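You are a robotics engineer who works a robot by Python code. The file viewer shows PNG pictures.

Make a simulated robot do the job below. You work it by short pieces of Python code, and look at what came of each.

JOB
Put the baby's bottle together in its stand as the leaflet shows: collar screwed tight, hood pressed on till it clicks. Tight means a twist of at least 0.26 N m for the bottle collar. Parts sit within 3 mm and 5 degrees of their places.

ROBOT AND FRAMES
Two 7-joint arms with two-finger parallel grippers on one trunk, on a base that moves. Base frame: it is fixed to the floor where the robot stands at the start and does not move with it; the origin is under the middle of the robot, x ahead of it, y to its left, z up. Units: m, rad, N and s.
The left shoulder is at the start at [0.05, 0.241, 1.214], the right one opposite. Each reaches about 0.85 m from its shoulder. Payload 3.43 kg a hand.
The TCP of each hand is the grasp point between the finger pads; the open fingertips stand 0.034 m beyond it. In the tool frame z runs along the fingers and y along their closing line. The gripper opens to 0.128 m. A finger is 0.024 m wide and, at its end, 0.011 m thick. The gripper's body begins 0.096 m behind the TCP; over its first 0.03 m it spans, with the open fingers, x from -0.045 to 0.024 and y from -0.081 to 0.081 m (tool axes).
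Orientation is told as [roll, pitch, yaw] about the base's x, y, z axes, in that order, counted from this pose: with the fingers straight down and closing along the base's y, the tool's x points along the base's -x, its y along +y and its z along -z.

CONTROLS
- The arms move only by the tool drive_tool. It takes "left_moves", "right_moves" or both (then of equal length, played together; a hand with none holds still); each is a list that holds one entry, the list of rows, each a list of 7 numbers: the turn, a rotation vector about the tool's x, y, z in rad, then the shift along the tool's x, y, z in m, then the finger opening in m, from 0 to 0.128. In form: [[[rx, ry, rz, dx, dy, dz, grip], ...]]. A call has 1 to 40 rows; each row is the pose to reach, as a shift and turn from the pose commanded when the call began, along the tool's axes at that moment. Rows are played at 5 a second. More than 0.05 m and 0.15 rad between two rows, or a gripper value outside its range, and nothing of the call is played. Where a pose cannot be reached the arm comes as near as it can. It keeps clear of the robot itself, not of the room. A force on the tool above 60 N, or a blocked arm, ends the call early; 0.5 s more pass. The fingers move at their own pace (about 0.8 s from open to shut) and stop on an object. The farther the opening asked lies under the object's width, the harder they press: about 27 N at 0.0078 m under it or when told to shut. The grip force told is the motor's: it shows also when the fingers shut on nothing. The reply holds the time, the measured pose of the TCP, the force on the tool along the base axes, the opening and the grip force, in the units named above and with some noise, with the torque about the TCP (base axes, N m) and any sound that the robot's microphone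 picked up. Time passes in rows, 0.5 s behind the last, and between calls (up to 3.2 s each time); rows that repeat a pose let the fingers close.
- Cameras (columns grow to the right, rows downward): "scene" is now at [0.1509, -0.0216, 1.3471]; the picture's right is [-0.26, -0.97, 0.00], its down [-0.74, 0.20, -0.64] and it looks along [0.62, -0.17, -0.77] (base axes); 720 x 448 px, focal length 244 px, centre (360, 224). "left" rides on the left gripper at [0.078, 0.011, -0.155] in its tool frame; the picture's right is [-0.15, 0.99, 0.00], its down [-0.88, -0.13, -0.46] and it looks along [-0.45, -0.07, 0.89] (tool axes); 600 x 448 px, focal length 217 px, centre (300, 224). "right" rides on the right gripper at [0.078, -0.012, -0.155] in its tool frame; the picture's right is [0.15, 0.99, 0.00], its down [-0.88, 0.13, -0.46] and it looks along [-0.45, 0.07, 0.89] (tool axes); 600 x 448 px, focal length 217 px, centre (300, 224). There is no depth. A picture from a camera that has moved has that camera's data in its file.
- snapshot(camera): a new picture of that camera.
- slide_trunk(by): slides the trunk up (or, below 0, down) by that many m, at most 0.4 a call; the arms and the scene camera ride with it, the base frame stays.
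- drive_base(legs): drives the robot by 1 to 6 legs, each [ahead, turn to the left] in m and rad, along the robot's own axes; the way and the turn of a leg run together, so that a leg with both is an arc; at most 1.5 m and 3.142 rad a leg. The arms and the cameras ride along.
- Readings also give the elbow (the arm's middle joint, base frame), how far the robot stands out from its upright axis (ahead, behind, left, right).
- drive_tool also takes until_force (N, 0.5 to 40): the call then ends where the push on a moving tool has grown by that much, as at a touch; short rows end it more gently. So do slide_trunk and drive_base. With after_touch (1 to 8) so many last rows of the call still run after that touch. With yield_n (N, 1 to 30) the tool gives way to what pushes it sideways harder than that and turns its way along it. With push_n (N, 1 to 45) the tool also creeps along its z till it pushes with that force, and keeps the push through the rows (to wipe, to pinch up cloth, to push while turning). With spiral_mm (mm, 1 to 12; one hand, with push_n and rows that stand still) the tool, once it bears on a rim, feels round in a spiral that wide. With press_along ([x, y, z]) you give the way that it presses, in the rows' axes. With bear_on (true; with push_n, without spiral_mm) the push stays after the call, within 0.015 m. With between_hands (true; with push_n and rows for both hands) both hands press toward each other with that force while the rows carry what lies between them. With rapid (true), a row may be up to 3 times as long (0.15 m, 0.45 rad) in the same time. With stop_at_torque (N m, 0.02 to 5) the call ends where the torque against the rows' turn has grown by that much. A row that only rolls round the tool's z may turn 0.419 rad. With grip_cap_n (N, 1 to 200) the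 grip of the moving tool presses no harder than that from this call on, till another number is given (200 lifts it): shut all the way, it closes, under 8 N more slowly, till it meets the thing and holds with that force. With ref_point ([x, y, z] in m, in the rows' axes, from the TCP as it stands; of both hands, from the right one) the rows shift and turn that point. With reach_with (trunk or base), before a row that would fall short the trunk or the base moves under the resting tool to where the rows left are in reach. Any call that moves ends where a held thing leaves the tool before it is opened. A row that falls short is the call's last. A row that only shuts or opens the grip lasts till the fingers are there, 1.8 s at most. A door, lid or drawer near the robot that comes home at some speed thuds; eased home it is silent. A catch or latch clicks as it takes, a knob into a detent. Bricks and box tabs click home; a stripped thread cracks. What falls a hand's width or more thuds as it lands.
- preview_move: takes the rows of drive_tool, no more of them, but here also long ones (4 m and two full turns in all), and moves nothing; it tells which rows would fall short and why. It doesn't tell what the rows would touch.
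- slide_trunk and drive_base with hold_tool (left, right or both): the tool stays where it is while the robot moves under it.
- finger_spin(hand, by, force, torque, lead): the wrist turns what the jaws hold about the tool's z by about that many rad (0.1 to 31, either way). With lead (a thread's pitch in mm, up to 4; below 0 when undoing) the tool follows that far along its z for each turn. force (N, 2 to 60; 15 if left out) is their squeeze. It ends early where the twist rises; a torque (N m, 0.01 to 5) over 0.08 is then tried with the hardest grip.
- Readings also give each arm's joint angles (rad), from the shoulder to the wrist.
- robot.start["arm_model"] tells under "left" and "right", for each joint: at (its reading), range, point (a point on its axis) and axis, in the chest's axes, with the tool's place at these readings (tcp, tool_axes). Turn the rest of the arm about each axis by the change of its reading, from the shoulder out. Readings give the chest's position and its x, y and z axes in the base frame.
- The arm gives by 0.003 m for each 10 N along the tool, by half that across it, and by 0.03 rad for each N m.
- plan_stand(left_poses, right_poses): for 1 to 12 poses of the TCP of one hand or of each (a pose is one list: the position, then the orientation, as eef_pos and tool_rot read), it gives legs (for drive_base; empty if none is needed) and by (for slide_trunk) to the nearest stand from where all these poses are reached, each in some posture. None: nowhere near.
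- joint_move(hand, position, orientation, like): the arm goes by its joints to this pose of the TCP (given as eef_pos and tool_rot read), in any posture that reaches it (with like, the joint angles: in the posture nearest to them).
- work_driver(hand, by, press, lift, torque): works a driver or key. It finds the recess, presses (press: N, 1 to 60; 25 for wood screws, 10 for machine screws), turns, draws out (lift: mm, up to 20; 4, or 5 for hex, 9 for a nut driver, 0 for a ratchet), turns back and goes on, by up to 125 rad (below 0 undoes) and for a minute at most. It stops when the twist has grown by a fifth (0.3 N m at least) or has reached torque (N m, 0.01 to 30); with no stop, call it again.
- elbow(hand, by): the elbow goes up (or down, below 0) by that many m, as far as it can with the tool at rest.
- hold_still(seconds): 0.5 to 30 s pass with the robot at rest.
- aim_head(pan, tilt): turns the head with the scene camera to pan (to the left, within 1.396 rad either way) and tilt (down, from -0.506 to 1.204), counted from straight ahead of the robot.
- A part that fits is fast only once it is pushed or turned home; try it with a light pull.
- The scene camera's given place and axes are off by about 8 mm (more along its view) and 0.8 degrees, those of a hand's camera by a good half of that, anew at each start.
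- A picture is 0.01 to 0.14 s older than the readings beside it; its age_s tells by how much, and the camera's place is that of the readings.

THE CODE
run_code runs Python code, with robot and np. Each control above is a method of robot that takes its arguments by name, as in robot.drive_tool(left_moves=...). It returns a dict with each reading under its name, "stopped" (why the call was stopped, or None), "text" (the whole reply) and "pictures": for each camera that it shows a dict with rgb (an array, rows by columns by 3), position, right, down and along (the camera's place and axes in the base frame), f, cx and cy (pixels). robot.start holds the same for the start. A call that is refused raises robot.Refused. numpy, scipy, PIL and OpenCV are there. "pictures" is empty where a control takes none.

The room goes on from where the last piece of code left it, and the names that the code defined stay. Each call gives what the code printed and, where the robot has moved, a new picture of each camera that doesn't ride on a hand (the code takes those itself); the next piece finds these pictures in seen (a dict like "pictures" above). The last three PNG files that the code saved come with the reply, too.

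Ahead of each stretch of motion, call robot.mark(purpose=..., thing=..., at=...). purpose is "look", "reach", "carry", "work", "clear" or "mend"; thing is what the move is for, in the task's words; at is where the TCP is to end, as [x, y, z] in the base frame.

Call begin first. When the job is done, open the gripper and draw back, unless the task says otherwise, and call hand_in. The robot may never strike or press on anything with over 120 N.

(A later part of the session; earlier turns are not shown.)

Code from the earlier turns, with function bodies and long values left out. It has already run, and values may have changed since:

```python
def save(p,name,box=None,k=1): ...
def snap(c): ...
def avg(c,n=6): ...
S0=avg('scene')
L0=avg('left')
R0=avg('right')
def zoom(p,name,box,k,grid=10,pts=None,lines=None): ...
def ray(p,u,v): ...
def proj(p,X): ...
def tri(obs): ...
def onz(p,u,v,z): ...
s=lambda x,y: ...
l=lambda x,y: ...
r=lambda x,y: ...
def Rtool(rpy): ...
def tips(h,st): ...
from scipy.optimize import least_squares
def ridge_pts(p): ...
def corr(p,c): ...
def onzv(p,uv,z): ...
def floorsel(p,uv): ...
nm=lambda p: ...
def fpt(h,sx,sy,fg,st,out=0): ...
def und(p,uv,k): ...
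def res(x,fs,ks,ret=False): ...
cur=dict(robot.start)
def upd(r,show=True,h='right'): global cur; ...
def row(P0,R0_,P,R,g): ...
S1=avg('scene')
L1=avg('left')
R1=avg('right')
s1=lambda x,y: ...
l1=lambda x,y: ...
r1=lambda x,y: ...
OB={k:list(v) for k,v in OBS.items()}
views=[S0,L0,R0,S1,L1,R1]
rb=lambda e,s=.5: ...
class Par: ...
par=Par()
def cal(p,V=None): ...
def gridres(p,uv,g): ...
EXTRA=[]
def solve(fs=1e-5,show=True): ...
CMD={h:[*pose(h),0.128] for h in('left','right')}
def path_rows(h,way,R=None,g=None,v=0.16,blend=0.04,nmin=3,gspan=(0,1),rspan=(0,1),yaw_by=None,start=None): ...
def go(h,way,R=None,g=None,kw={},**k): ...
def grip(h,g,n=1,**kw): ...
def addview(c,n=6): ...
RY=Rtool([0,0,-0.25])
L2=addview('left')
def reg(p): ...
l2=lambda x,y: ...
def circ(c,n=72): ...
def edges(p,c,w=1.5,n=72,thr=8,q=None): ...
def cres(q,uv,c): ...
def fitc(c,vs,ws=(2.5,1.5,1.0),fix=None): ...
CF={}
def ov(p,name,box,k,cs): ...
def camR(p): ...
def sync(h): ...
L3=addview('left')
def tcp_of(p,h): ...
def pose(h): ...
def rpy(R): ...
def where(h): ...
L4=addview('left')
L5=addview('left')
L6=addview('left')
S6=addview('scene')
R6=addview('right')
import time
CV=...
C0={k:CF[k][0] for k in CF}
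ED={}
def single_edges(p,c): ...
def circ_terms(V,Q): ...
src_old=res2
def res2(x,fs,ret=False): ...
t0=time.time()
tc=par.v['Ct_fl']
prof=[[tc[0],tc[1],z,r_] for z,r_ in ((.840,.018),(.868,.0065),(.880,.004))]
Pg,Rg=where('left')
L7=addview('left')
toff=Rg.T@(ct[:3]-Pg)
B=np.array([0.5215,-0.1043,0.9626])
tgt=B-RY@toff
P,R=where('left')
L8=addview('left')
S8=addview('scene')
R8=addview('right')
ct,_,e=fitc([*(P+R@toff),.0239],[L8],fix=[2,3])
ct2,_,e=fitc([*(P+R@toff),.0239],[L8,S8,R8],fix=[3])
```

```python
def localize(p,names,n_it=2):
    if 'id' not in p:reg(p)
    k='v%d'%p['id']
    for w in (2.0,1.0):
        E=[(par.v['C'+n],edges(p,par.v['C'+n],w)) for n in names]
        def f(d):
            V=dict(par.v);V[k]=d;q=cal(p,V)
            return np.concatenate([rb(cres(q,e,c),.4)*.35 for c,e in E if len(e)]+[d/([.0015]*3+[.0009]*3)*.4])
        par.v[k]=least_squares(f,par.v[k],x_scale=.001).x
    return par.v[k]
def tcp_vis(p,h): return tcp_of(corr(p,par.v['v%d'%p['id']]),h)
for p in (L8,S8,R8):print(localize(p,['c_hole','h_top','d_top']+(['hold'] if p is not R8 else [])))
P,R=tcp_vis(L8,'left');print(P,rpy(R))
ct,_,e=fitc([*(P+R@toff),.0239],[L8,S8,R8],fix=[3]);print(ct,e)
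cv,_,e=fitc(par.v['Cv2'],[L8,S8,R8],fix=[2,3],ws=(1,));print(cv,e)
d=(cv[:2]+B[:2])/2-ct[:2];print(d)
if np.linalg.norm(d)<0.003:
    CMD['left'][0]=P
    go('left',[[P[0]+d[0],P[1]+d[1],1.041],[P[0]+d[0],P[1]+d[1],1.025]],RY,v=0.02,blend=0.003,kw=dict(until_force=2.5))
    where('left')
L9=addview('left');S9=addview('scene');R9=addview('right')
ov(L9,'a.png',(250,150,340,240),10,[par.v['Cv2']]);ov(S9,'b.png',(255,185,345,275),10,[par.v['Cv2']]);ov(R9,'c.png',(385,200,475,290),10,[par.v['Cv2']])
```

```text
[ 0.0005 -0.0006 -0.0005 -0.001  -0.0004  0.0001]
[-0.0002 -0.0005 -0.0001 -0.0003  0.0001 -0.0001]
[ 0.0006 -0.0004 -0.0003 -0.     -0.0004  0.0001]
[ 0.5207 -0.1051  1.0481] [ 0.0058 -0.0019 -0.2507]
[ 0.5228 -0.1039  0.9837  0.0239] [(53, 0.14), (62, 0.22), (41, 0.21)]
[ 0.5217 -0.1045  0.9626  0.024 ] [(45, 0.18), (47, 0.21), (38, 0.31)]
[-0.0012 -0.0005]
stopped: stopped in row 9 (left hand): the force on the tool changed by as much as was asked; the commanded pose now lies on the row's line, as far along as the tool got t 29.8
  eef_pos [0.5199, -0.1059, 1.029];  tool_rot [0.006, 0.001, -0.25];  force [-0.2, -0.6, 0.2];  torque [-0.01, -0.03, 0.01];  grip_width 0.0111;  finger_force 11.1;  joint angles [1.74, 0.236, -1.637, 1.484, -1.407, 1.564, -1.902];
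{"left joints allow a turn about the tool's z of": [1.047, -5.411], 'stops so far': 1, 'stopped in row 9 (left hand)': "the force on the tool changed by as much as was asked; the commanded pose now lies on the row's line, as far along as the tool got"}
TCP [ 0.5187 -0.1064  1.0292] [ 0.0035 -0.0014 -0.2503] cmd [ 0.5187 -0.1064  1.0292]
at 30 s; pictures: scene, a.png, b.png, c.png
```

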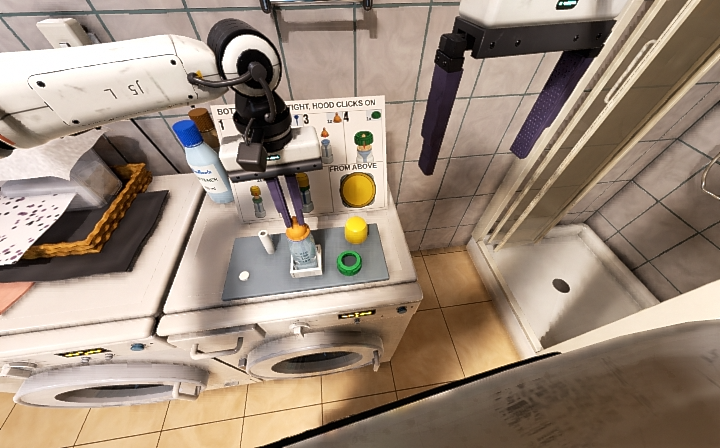

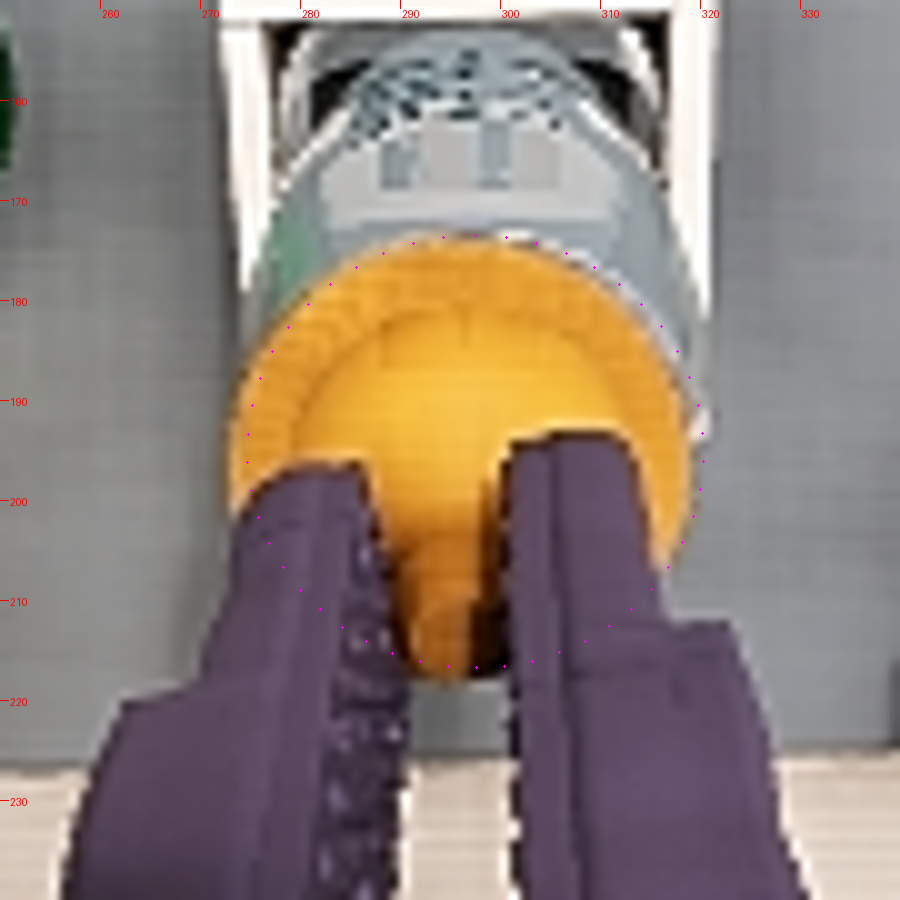

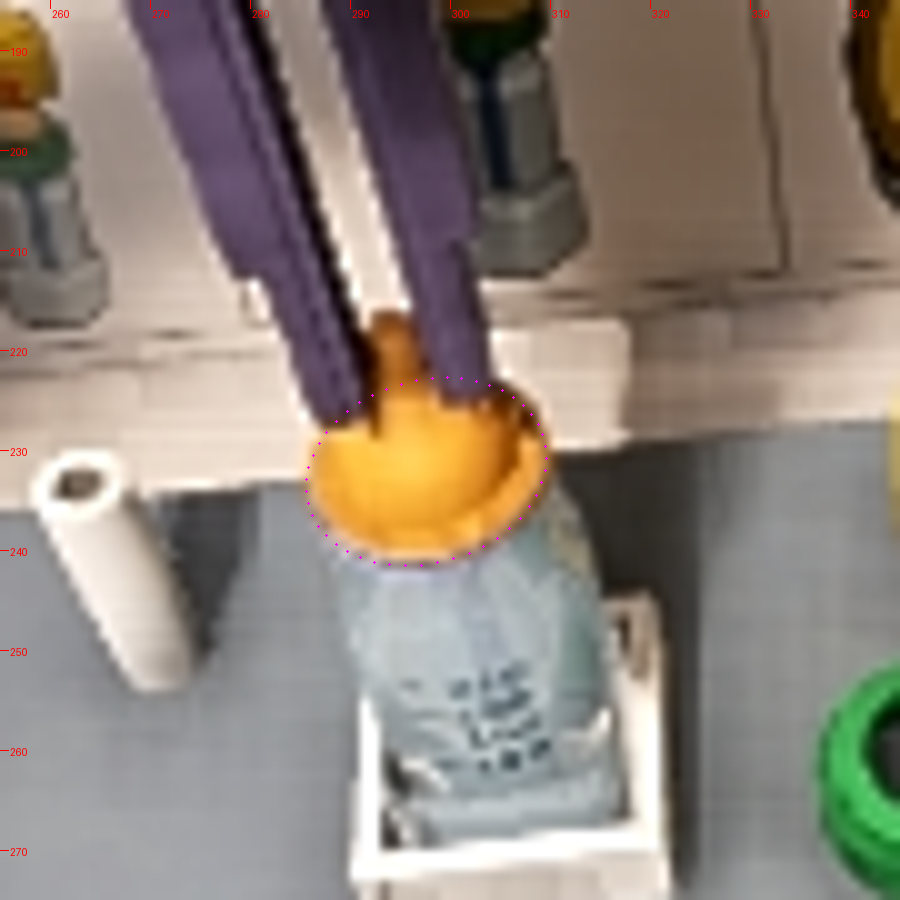

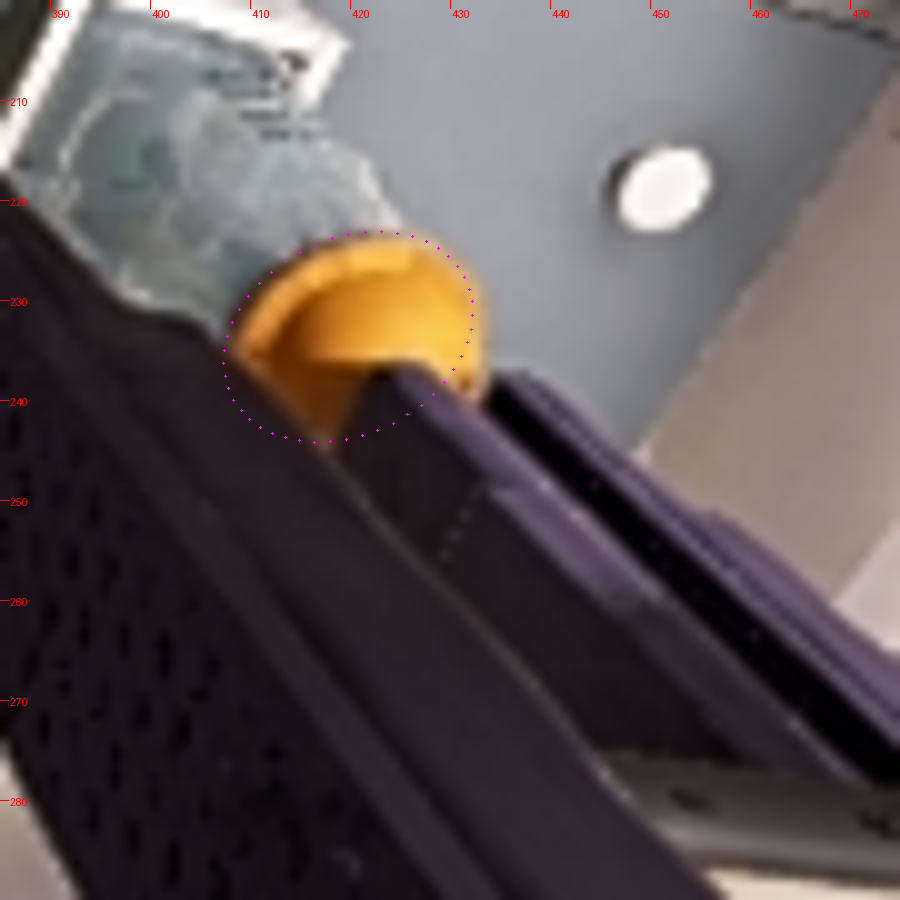

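```python
cc=par.v['Cc_hole'];hc=par.v['Ch_top']
c1,_,e=fitc([cc[0],cc[1],cc[2],.0255],[L2,L4,L5,L6,L8],fix=[0,1,2],ws=(1.5,1));print(c1,e)
prof=[c1,[cc[0],cc[1],.854,.0295],[cc[0],cc[1],.835,.0295],[hc[0],hc[1],.835,.029],[hc[0],hc[1],.870,.0285],hc]
ov(L6,'a.png',(100,55,200,235),7,prof);ov(S6,'b.png',(325,205,375,285),14,prof)
sync('right');Pr,Rr=pose('right');print(Pr,rpy(Rr))
for yw in(-0.8,-0.25,0.3,0.8,1.2):
    print(yw,robot.preview_move(right_moves=[[row(Pr,Rr,p,Rtool([0,0,yw]),0.07) for p in ([.541,-.2486,1.0],[.541,-.2486,.885],[.541,-.2486,1.07],[.5215,-.104,1.07],[.5215,-.104,1.01])]],
      left_moves=[[[0,0,0,0.05,0.3,-0.1,0.02]]*5])['text'])
P0,Rl=pose('left')
for yw in(1.03,1.3):
    print(yw,robot.preview_move(left_moves=[[row(P0,Rl,P0+[0,0,.04],Rl,0.07)]+[row(P0,Rl,p,Rtool([0,0,yw]),0.07) for p in ([.4694,-.191,1.05],[.4694,-.191,.872],[.4694,-.191,1.06],[.5215,-.104,1.06],[.5215,-.104,.975],[.541,-.2486,1.05],[.541,-.2486,.885])]])['text'])
```

```text
[ 0.4694 -0.1909  0.8596  0.0257] [(59, 0.48), (64, 0.29), (72, 0.38), (60, 0.63), (67, 0.38)]
[ 0.3623 -0.3314  1.1903] [ 0.0009 -0.0005 -0.2485]
-0.8 right hand would fall short: row 1, 2, 3, 4, 5 (row 1: joint 1, 2 at its end (1 is at the shoulder); short by 0.083 m and 0.157 rad; the last pose is in reach with the trunk moved by -0.2 m; with reach_with the robot looks for a place from which the rows are in reach)
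-0.25 right hand would fall short: row 1, 2, 3, 4, 5 (row 1: joint 1, 2 at its end (1 is at the shoulder); short by 0.083 m and 0.0 rad; no clear posture reaches the last pose from here; it does with the base 0.1 m ahead and 0.0 to the left and the trunk moved by -0.15; it does with the tool turned by [0.454, 0.262, 0.0] rad about the base axes; with reach_with the robot looks for a place from which the rows are in reach)
0.3 right hand would fall short: row 1, 2, 3, 4, 5 (row 1: joint 1, 2 at its end (1 is at the shoulder); short by 0.083 m and 0.157 rad; no clear posture reaches the last pose from here; it does with the base 0.1 m ahead and 0.0 to the left and the trunk moved by -0.15; it does with the tool turned by [0.506, 0.157, 0.0] rad about the base axes; with reach_with the robot looks for a place from which the rows are in reach)
0.8 right hand would fall short: row 1, 2, 3, 4, 5 (row 1: joint 1, 2 at its end (1 is at the shoulder); short by 0.083 m and 0.314 rad; no clear posture reaches the last pose from here; it does with the base 0.1 m ahead and 0.0 to the left and the trunk moved by -0.3; it does with the tool turned by [0.367, 0.384, 0.0] rad about the base axes; with reach_with the robot looks for a place from which the rows are in reach)
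1.2 right hand would fall short: row 1, 2, 3, 4, 5 (row 1: joint 1, 2 at its end (1 is at the shoulder); short by 0.08 m and 0.436 rad; the last pose is in reach with the trunk moved by -0.2 m; with reach_with the robot looks for a place from which the rows are in reach)
1.03 left hand would fall short: row 7, 8 (row 7: the arm would meet the robot's body; short by 0.012 m and 0.0 rad; no clear posture reaches the last pose from here; it does with the base 0.1 m ahead and 0.0 to the left; it does with the tool turned by [-0.14, -0.227, 0.0] rad about the base axes; with reach_with the robot looks for a place from which the rows are in reach)
1.3 left hand would fall short: row 7, 8 (row 7: the arm would meet the robot's body; short by 0.013 m and 0.0 rad; no clear posture reaches the last pose from here; it does with the base 0.1 m ahead and 0.0 to the left; it does with the tool turned by [-0.07, -0.244, 0.0] rad about the base axes; with reach_with the robot looks for a place from which the rows are in reach)
at 30 s; pictures: scene, a.png, b.png
```

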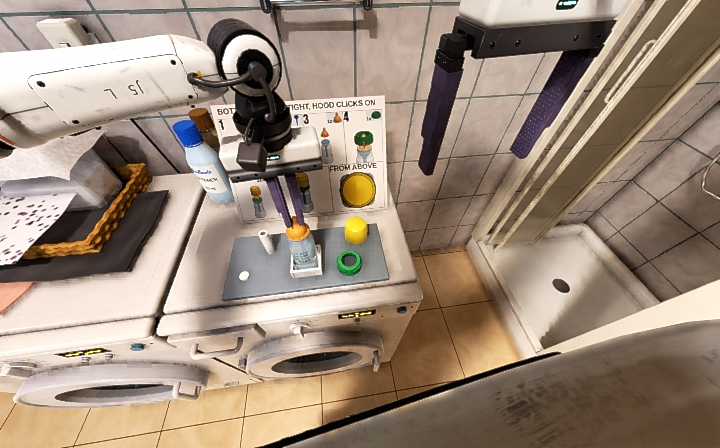

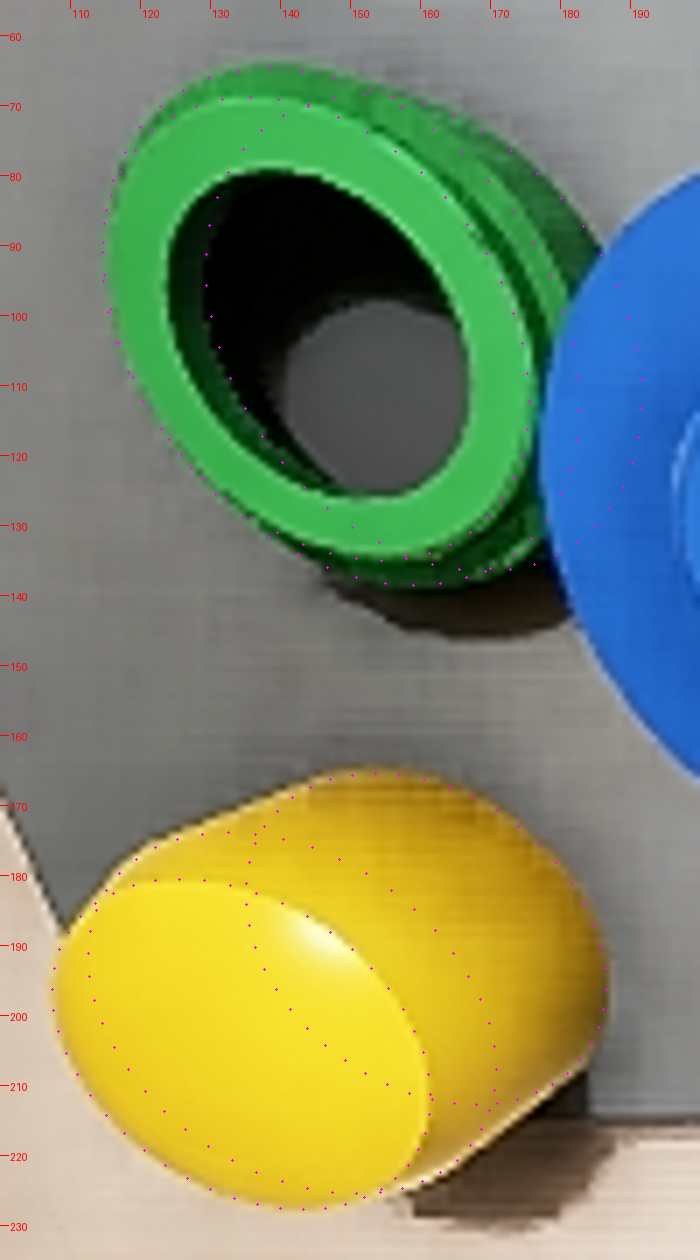

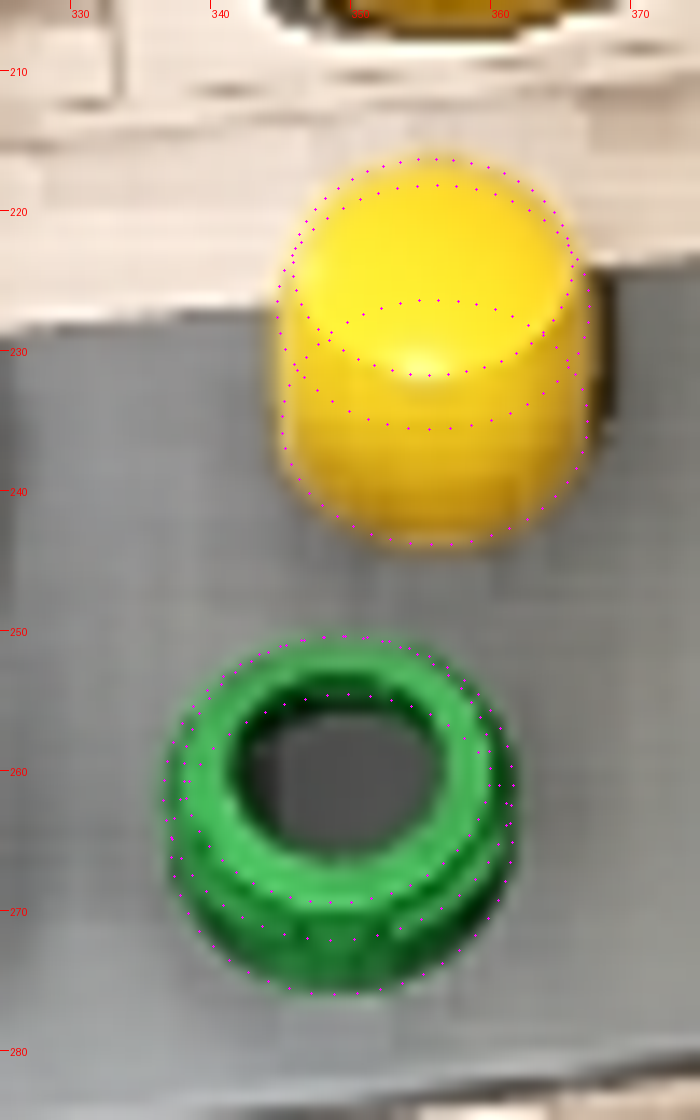

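```python
localize(L9,['c_hole','h_top','d_top','hold']);P,R=tcp_vis(L9,'left');print(P,rpy(R))
CMD['left']=[P,Rtool([0.002,-0.0005,-0.25]),0.0]
robot.mark(purpose='clear',thing='teat',at=list(P))
grip('left',0.028)
RC=Rtool([0,0,1.3])
robot.mark(purpose='reach',thing='collar',at=[cc[0],cc[1],0.872])
rows,end=path_rows('left',[P+[0,0,0.042],[cc[0],cc[1],1.065],[cc[0],cc[1],0.925]],RC,0.073,v=0.15,blend=[0.022,0.045],gspan=(.05,.6),rspan=(.05,.95))
print(len(rows),robot.preview_move(left_moves=[rows])['text'])
r_=upd(robot.drive_tool(left_moves=[rows]),h='left');CMD['left']=end
where('left')
L10=addview('left');S10=addview('scene');R10=addview('right')
save(L10,'a.png',None,2);ov(L10,'b.png',(240,130,360,250),8,[cc]);ov(S10,'c.png',(270,180,400,300),7,[par.v['Cv2']])
```

```text
[ 0.5189 -0.1054  1.0289] [ 0.0045 -0.0013 -0.2502]
stopped: None t 30.3
  eef_pos [0.5199, -0.1059, 1.0289];  tool_rot [0.006, 0.001, -0.25];  force [0.2, 0.6, -0.1];  torque [0.02, 0.01, 0.0];  grip_width 0.0282;  finger_force 0.0;  joint angles [1.74, 0.236, -1.637, 1.485, -1.407, 1.564, -1.902];
{'left_mean force': [0.28, -0.29, 0.27], 'right_mean force': [0.09, -0.05, 0.25], "left joints allow a turn about the tool's z of": [1.047, -5.411], 'stops so far': 1}
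19 every row is in reach
stopped: None t 34.4
  eef_pos [0.4711, -0.1923, 0.9233];  tool_rot [0.0, -0.005, 1.304];  force [0.9, -0.4, -0.7];  torque [0.0, 0.01, -0.01];  grip_width 0.0735;  finger_force 0.1;  joint angles [1.639, -0.072, -1.843, 1.307, -1.433, 1.326, -0.239];
{"left joints allow a turn about the tool's z of": [2.618, -3.316], 'stops so far': 1}
TCP [ 0.4683 -0.1913  0.9239] [-0.0015 -0.0083  1.3027] cmd [ 0.4694 -0.1909  0.925 ]
at 34 s; pictures: scene, a.png, b.png, c.png
```

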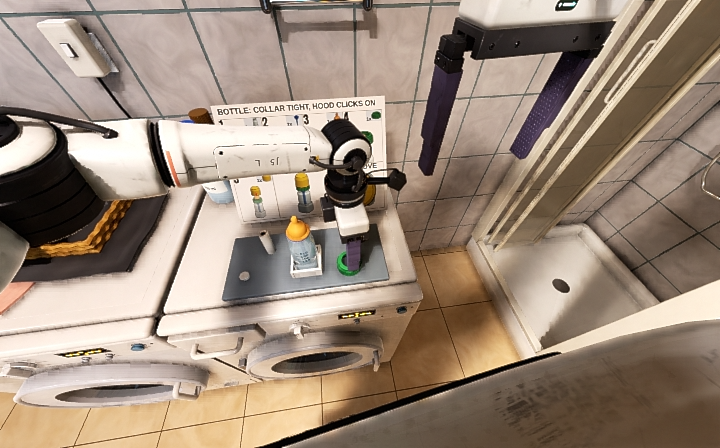

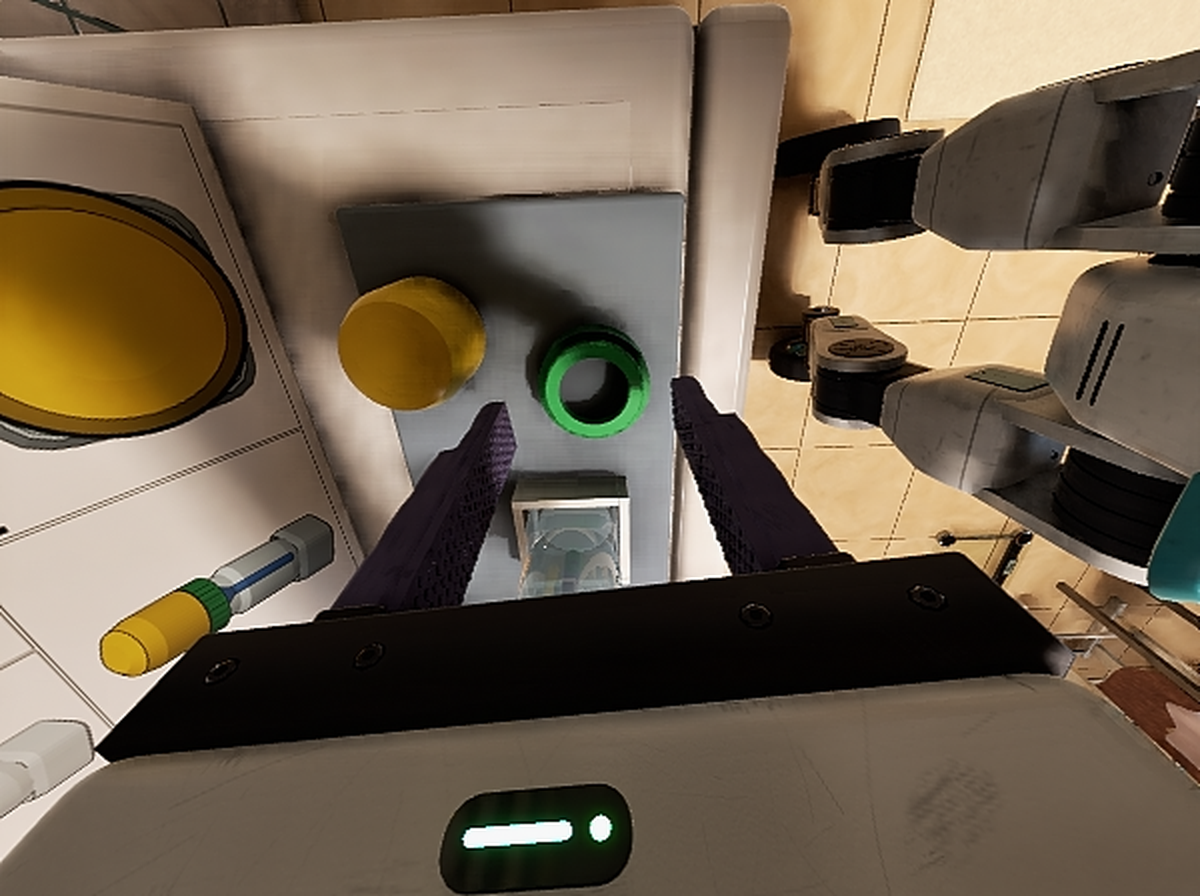

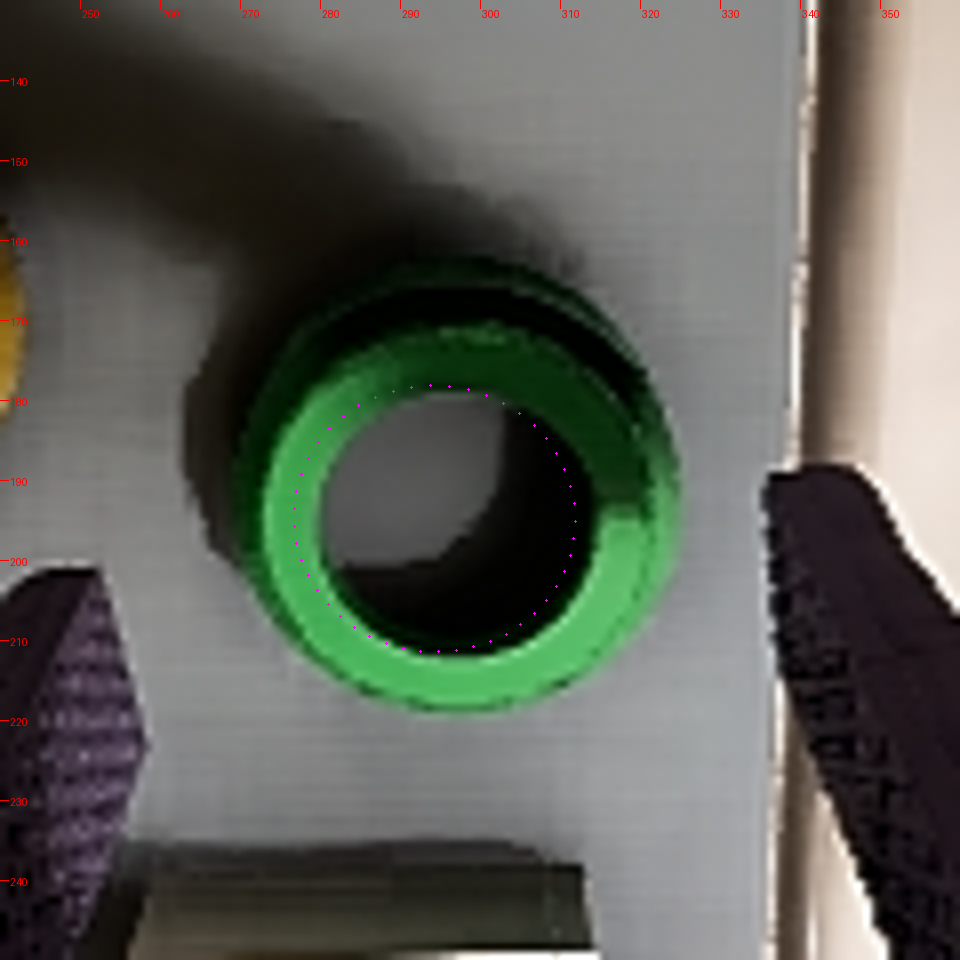

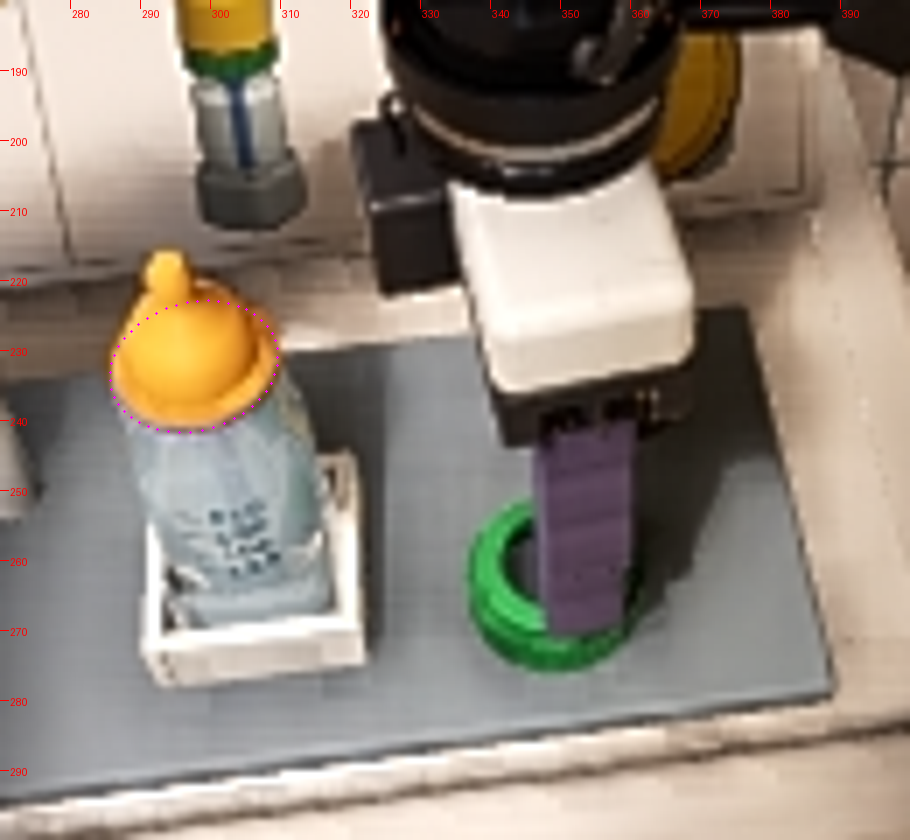

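```python
P,R=tcp_of(L10,'left')
c,_,e=fitc(cc,[L10],fix=[2,3],ws=(3.5,2,1));print(c,e)
for uv in((324.3,222),(321,206)):
    o,d=ray(cal(S10),*uv);o=R.T@(o-P);d=R.T@d;print([o+d*(y-o[1])/d[1] for y in(0.0,0.025)])
Pa=P+np.r_[cc[:2]-c[:2],0];print(Pa)
CMD['left']=[Pa,Rtool([-0.0005,-0.0065,1.303]),0.073]
go('left',[[cc[0],cc[1],0.905],[cc[0],cc[1],0.8725]],RC,0.073,v=0.08,blend=0.01)
where('left')
L11=addview('left');P,R=tcp_of(L11,'left')
c,_,e=fitc(cc,[L11],fix=[2,3],ws=(3,2,1));coff=R.T@(c[:3]-P);print(c,e,coff)
if np.abs(coff[:2]).max()<0.002 and not cur['stopped']:
    grip('left',0.0,n=2,grip_cap_n=200)
    L11=addview('left');P,R=tcp_of(L11,'left')
    c,_,e=fitc(cc,[L11],fix=[2,3],ws=(3,2,1));coff=R.T@(c[:3]-P);print(c,e,coff,P,rpy(R))
ov(L11,'b.png',(240,140,360,260),8,[c])
```

```text
[ 0.467  -0.1889  0.8596  0.0183] [(72, 0.1)]
[array([-0.0431,  0.    , -0.0881]), array([-0.0439,  0.025 , -0.1175])]
[array([-0.0444,  0.    , -0.131 ]), array([-0.0451,  0.025 , -0.1567])]
[ 0.4707 -0.1933  0.9239]
stopped: None t 35.7
  eef_pos [0.4685, -0.1894, 0.8731];  tool_rot [-0.001, 0.002, 1.303];  force [-0.7, 0.4, 0.1];  torque [0.0, 0.01, 0.0];  grip_width 0.0735;  finger_force 0.0;  joint angles [1.55, -0.077, -1.902, 1.286, -1.496, 1.246, -0.237];
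{"left joints allow a turn about the tool's z of": [2.618, -3.316], 'stops so far': 1}
TCP [ 0.4663 -0.1884  0.873 ] [-0.0006  0.0005  1.3015] cmd [ 0.4694 -0.1909  0.8725]
[ 0.4675 -0.1891  0.8596  0.0183] [(72, 0.25)] [ 0.0003 -0.0014  0.0134]
stopped: None t 37.0
  eef_pos [0.469, -0.1893, 0.8731];  tool_rot [-0.003, 0.002, 1.303];  force [-0.3, -0.6, -0.1];  torque [0.0, 0.01, 0.02];  grip_width 0.0572;  finger_force 26.9;  joint angles [1.55, -0.077, -1.904, 1.286, -1.497, 1.244, -0.237];
{'left_mean force': [0.11, -0.02, 0.33], 'right_mean force': [-0.12, -0.01, -0.04], "left joints allow a turn about the tool's z of": [2.618, -3.316], 'stops so far': 1}
[ 0.4661 -0.1886  0.8596  0.0183] [(69, 0.25)] [0.0004 0.0006 0.0135] [ 0.4668 -0.1883  0.8731] [-0.0022  0.0007  1.3017]
at 37 s; pictures: scene, b.png
```

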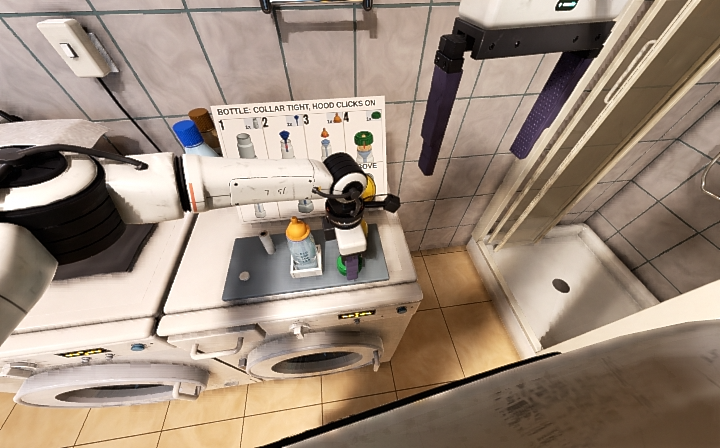

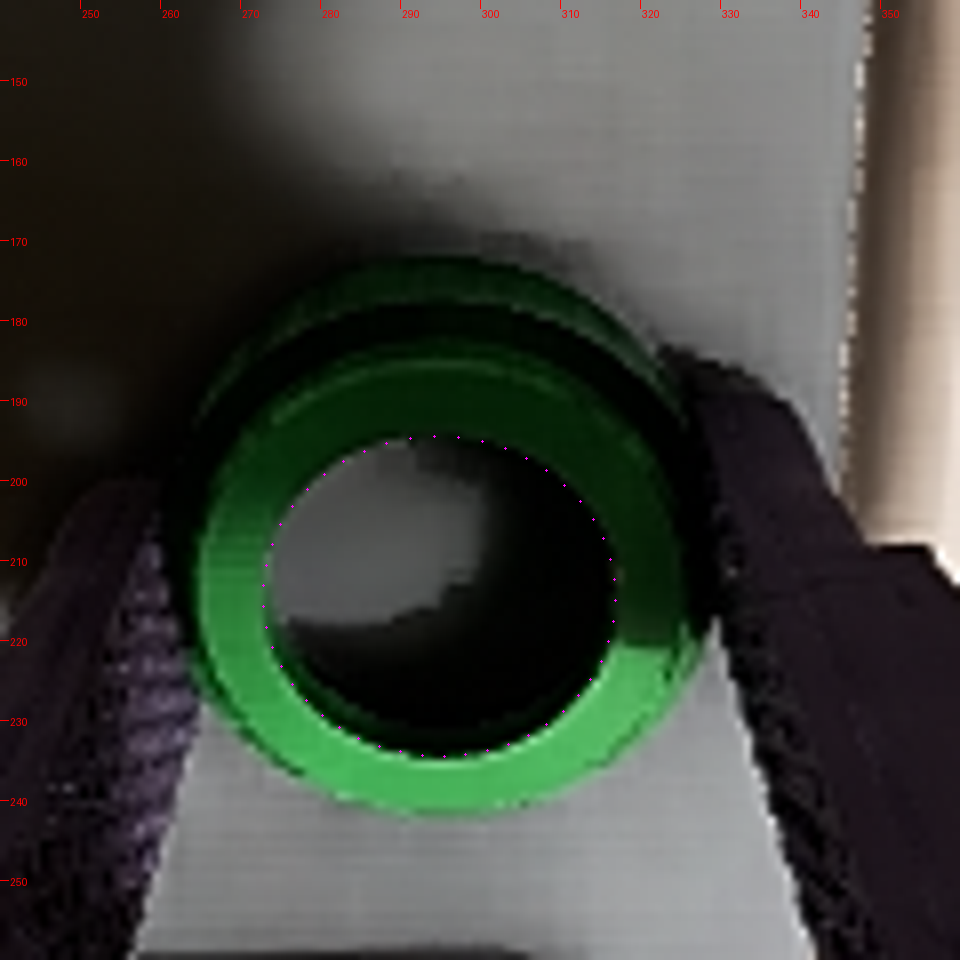

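```python
def trap(n,ramp=3):
    v=np.minimum(1,np.minimum(np.arange(1,n+1),np.arange(n,0,-1))/(ramp+.5));return np.cumsum(v)/v.sum()
CMD['left']=[np.array([0.4680,-0.1892,0.873]),Rtool([-0.002,0.001,1.302]),0.0]
tp=np.array([0.5213,-0.1046])
R38=Rtool([0,0,3.8])
rows,end=path_rows('left',[[0.468,-0.1892,1.08],[*tp,1.08],[*tp,1.035]],R38,0.0,v=0.3,blend=[0.04,0.022])
n=len(rows);rows=np.array(rows);rv=rows[-1,:3].copy()
m=21;n2=26
rows=np.array([[np.interp(t,np.arange(n+1)/n,np.r_[0,rows[:,j]]) for j in range(7)] for t in np.arange(1,n2+1)/n2])
rows[:,:3]=np.r_[np.zeros(n2-m),trap(m)][:,None]*rv
print(n,np.abs(np.diff(rows[:,2])).max(),np.round(rows[:,5],3))
pv=robot.preview_move(left_moves=[rows.tolist()])['text'];print(pv)
if pv.startswith('every'):
    robot.mark(purpose='carry',thing='collar',at=[*tp,0.992])
    upd(robot.drive_tool(left_moves=[rows.tolist()]),h='left');CMD['left']=end
    where('left')
    L12=addview('left');S12=addview('scene');R12=addview('right')
    save(L12,'a.png',None,2);ov(L12,'b.png',(240,130,360,250),8,[[*tp,.9655,.024]]);ov(S12,'c.png',(240,170,360,290),8,[[*tp,.9655,.024]])
```

```text
27 0.13555026181155716 [-0.001 -0.006 -0.012 -0.021 -0.032 -0.045 -0.059 -0.074 -0.091 -0.108
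 -0.127 -0.145 -0.164 -0.183 -0.198 -0.205 -0.207 -0.207 -0.207 -0.203
 -0.194 -0.183 -0.174 -0.168 -0.164 -0.162]
every row is in reach
stopped: None t 42.6
  eef_pos [0.5233, -0.1038, 1.0353];  tool_rot [0.0, -0.003, -2.491];  force [-0.5, 0.6, 0.8];  torque [-0.04, -0.02, -0.03];  grip_width 0.0572;  finger_force 26.9;  joint angles [1.969, 0.201, -1.929, 1.477, -1.143, 1.354, 2.058];
{"left joints allow a turn about the tool's z of": [5.061, -1.222], 'stops so far': 1}
TCP [ 0.5217 -0.1028  1.0361] [ 0.     -0.0034 -2.4894] cmd [ 0.5213 -0.1046  1.035 ]
at 43 s; pictures: scene, a.png, b.png, c.png
```

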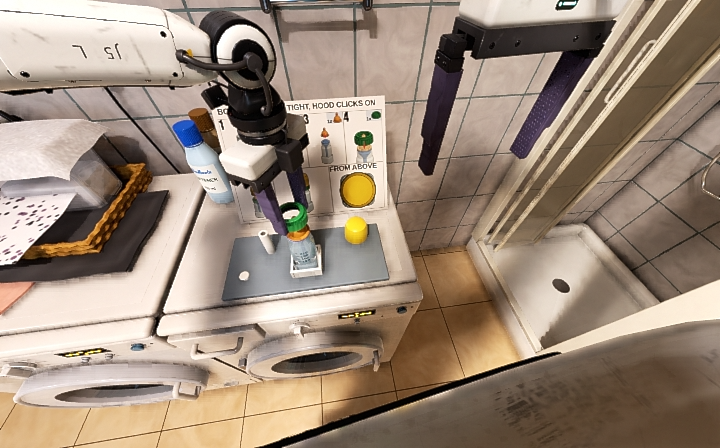

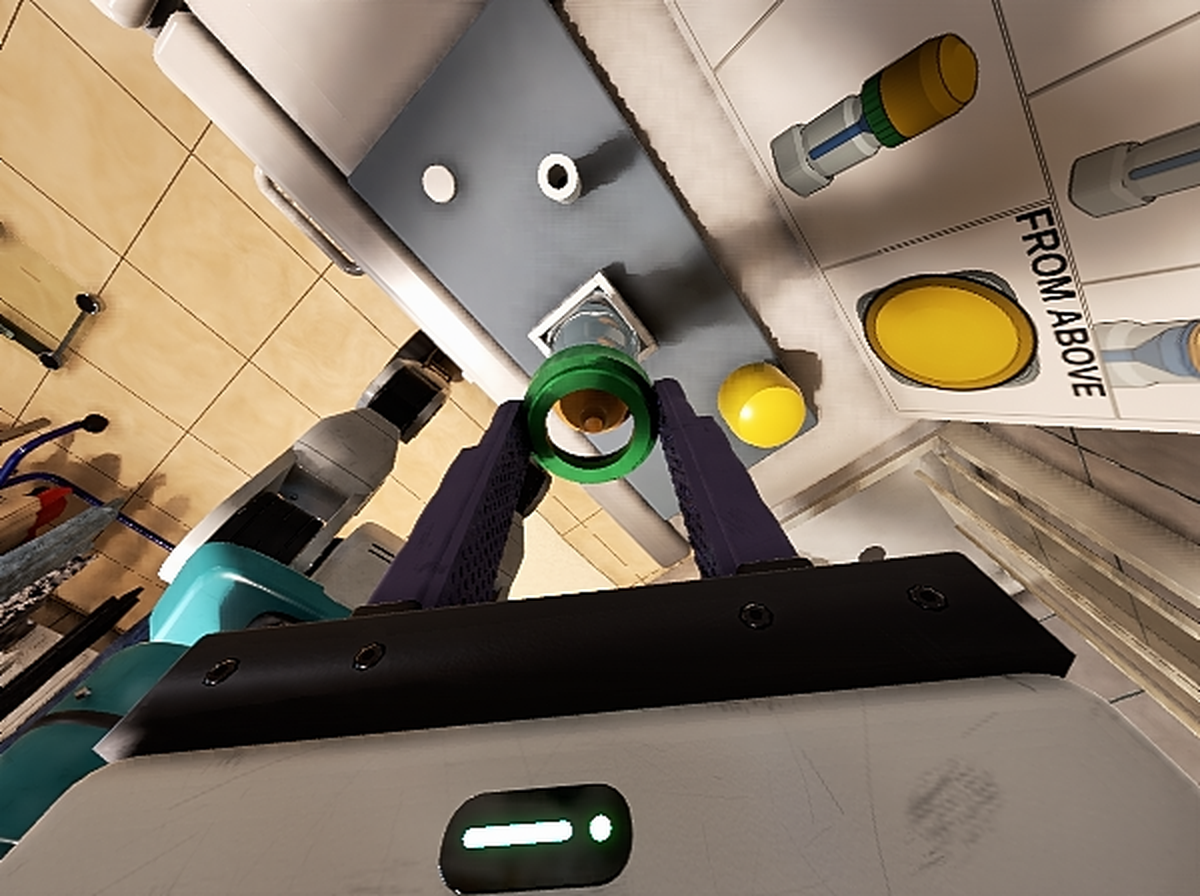

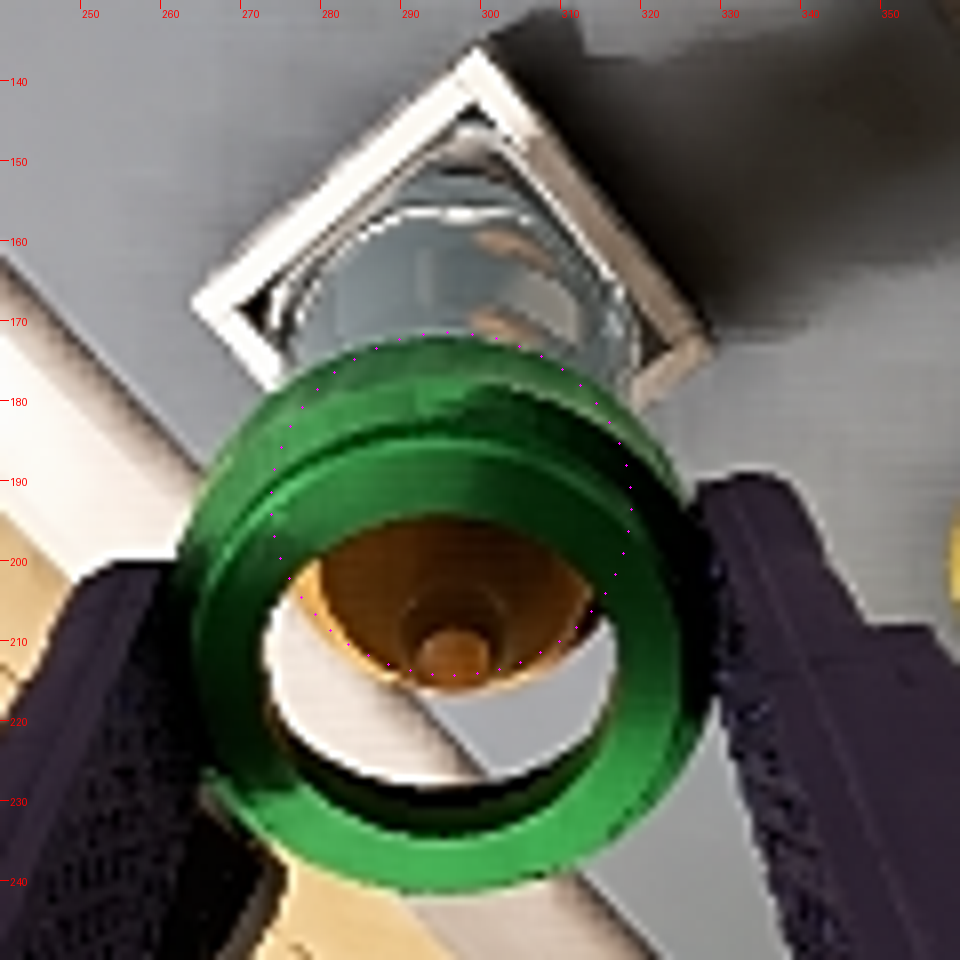

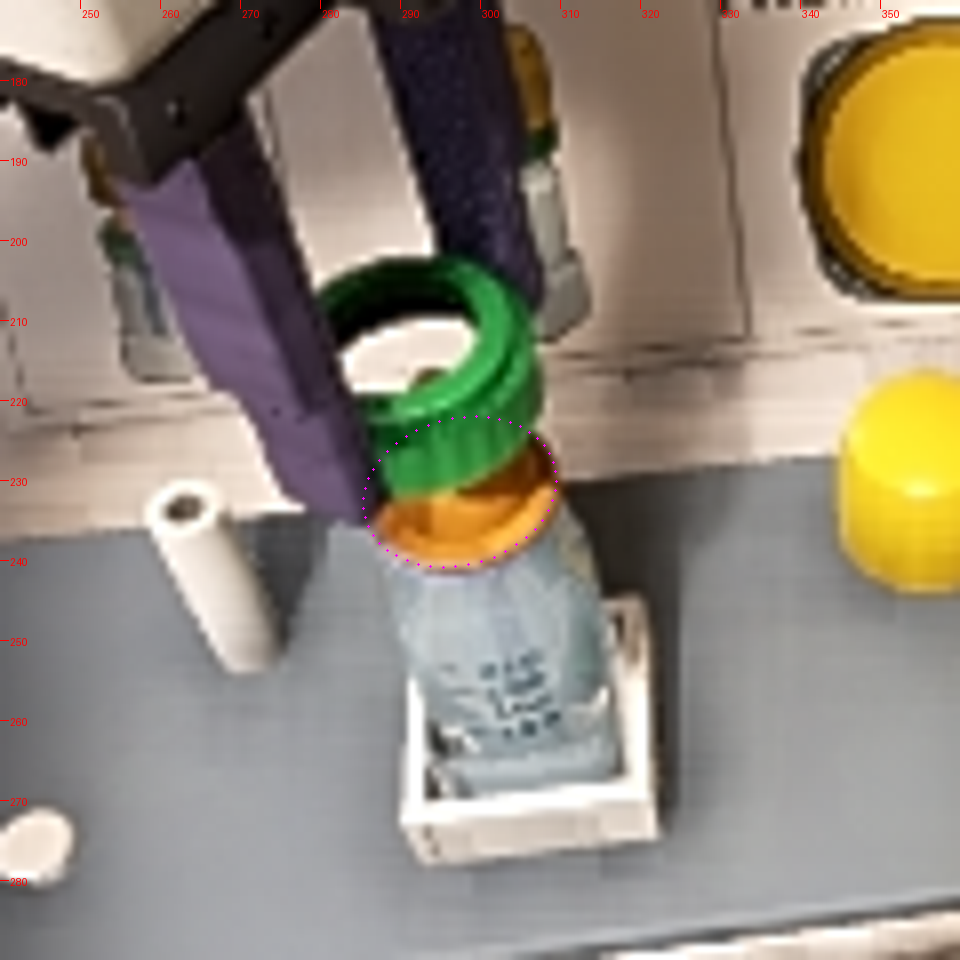

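```python
for p in (L12,S12,R12,S9,R9):print(localize(p,['h_top','d_top']+(['hold'] if p['cam']!='R' else [])))
P,R=tcp_vis(L12,'left');print(P,rpy(R))
cg=[*(P+R@coff),.0183]
for vs in ([L12],[S12],[R12]):
    c,_,e=fitc(cg,vs,fix=[2,3],ws=(2,1));t,_,e2=fitc([*tp,.9655,.024],vs,fix=[2,3],ws=(3,1.5,1) if vs[0] is L12 else (1,));print(vs[0]['cam'],c,e,t,e2,(t-c)[:2])
c3,_,e=fitc(cg,[L12,S12,R12],ws=(2,1));print(c3,e)
t3,_,e=fitc([*tp,.9655,.024],[L9,S9,R9,L12],ws=(1.5,1));print(t3,e)
print('nipple',tri([(cal(L12),(296.6,212.3)),(cal(S10),(293.7,217.8))]))
ov(L12,'a.png',(250,160,340,250),10,[c3,t3]);ov(S12,'b.png',(255,185,345,275),10,[c3,t3]);ov(R12,'c.png',(385,200,475,290),10,[c3,t3])
```

```text
[ 0.0014 -0.0005  0.0003 -0.0003 -0.0014 -0.0003]
[-0.0001 -0.0005 -0.0004 -0.0003  0.0001 -0.    ]
[ 0.0005 -0.0003 -0.0004 -0.0002 -0.0003  0.0001]
[-0.0002 -0.0005 -0.0003 -0.0002  0.0001 -0.    ]
[ 0.0005 -0.0003 -0.0005 -0.0001 -0.0003  0.0001]
[ 0.5229 -0.1017  1.0356] [-0.0001 -0.002  -2.4899]
L [ 0.5237 -0.102   1.0221  0.0183] [(65, 0.35)] [ 0.5226 -0.1043  0.9655  0.024 ] [(45, 0.38)] [-0.0011 -0.0023]
S [ 0.5249 -0.1018  1.0221  0.0183] [(44, 0.15)] [ 0.5214 -0.1046  0.9655  0.024 ] [(50, 0.19)] [-0.0035 -0.0027]
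R [ 0.5254 -0.1014  1.0221  0.0183] [(61, 0.2)] [ 0.5219 -0.1047  0.9655  0.024 ] [(43, 0.21)] [-0.0035 -0.0034]
[ 0.5241 -0.1018  1.0232  0.0184] [(59, 0.14), (43, 0.12), (57, 0.19)]
[ 0.521  -0.1048  0.9658  0.0239] [(53, 0.2), (57, 0.17), (42, 0.13), (35, 0.33)]
nipple (array([ 0.5209, -0.1051,  1.0074]), [[0.2, 0.1], [-0.1, 0.1]])
at 43 s; pictures: a.png, b.png, c.png
```

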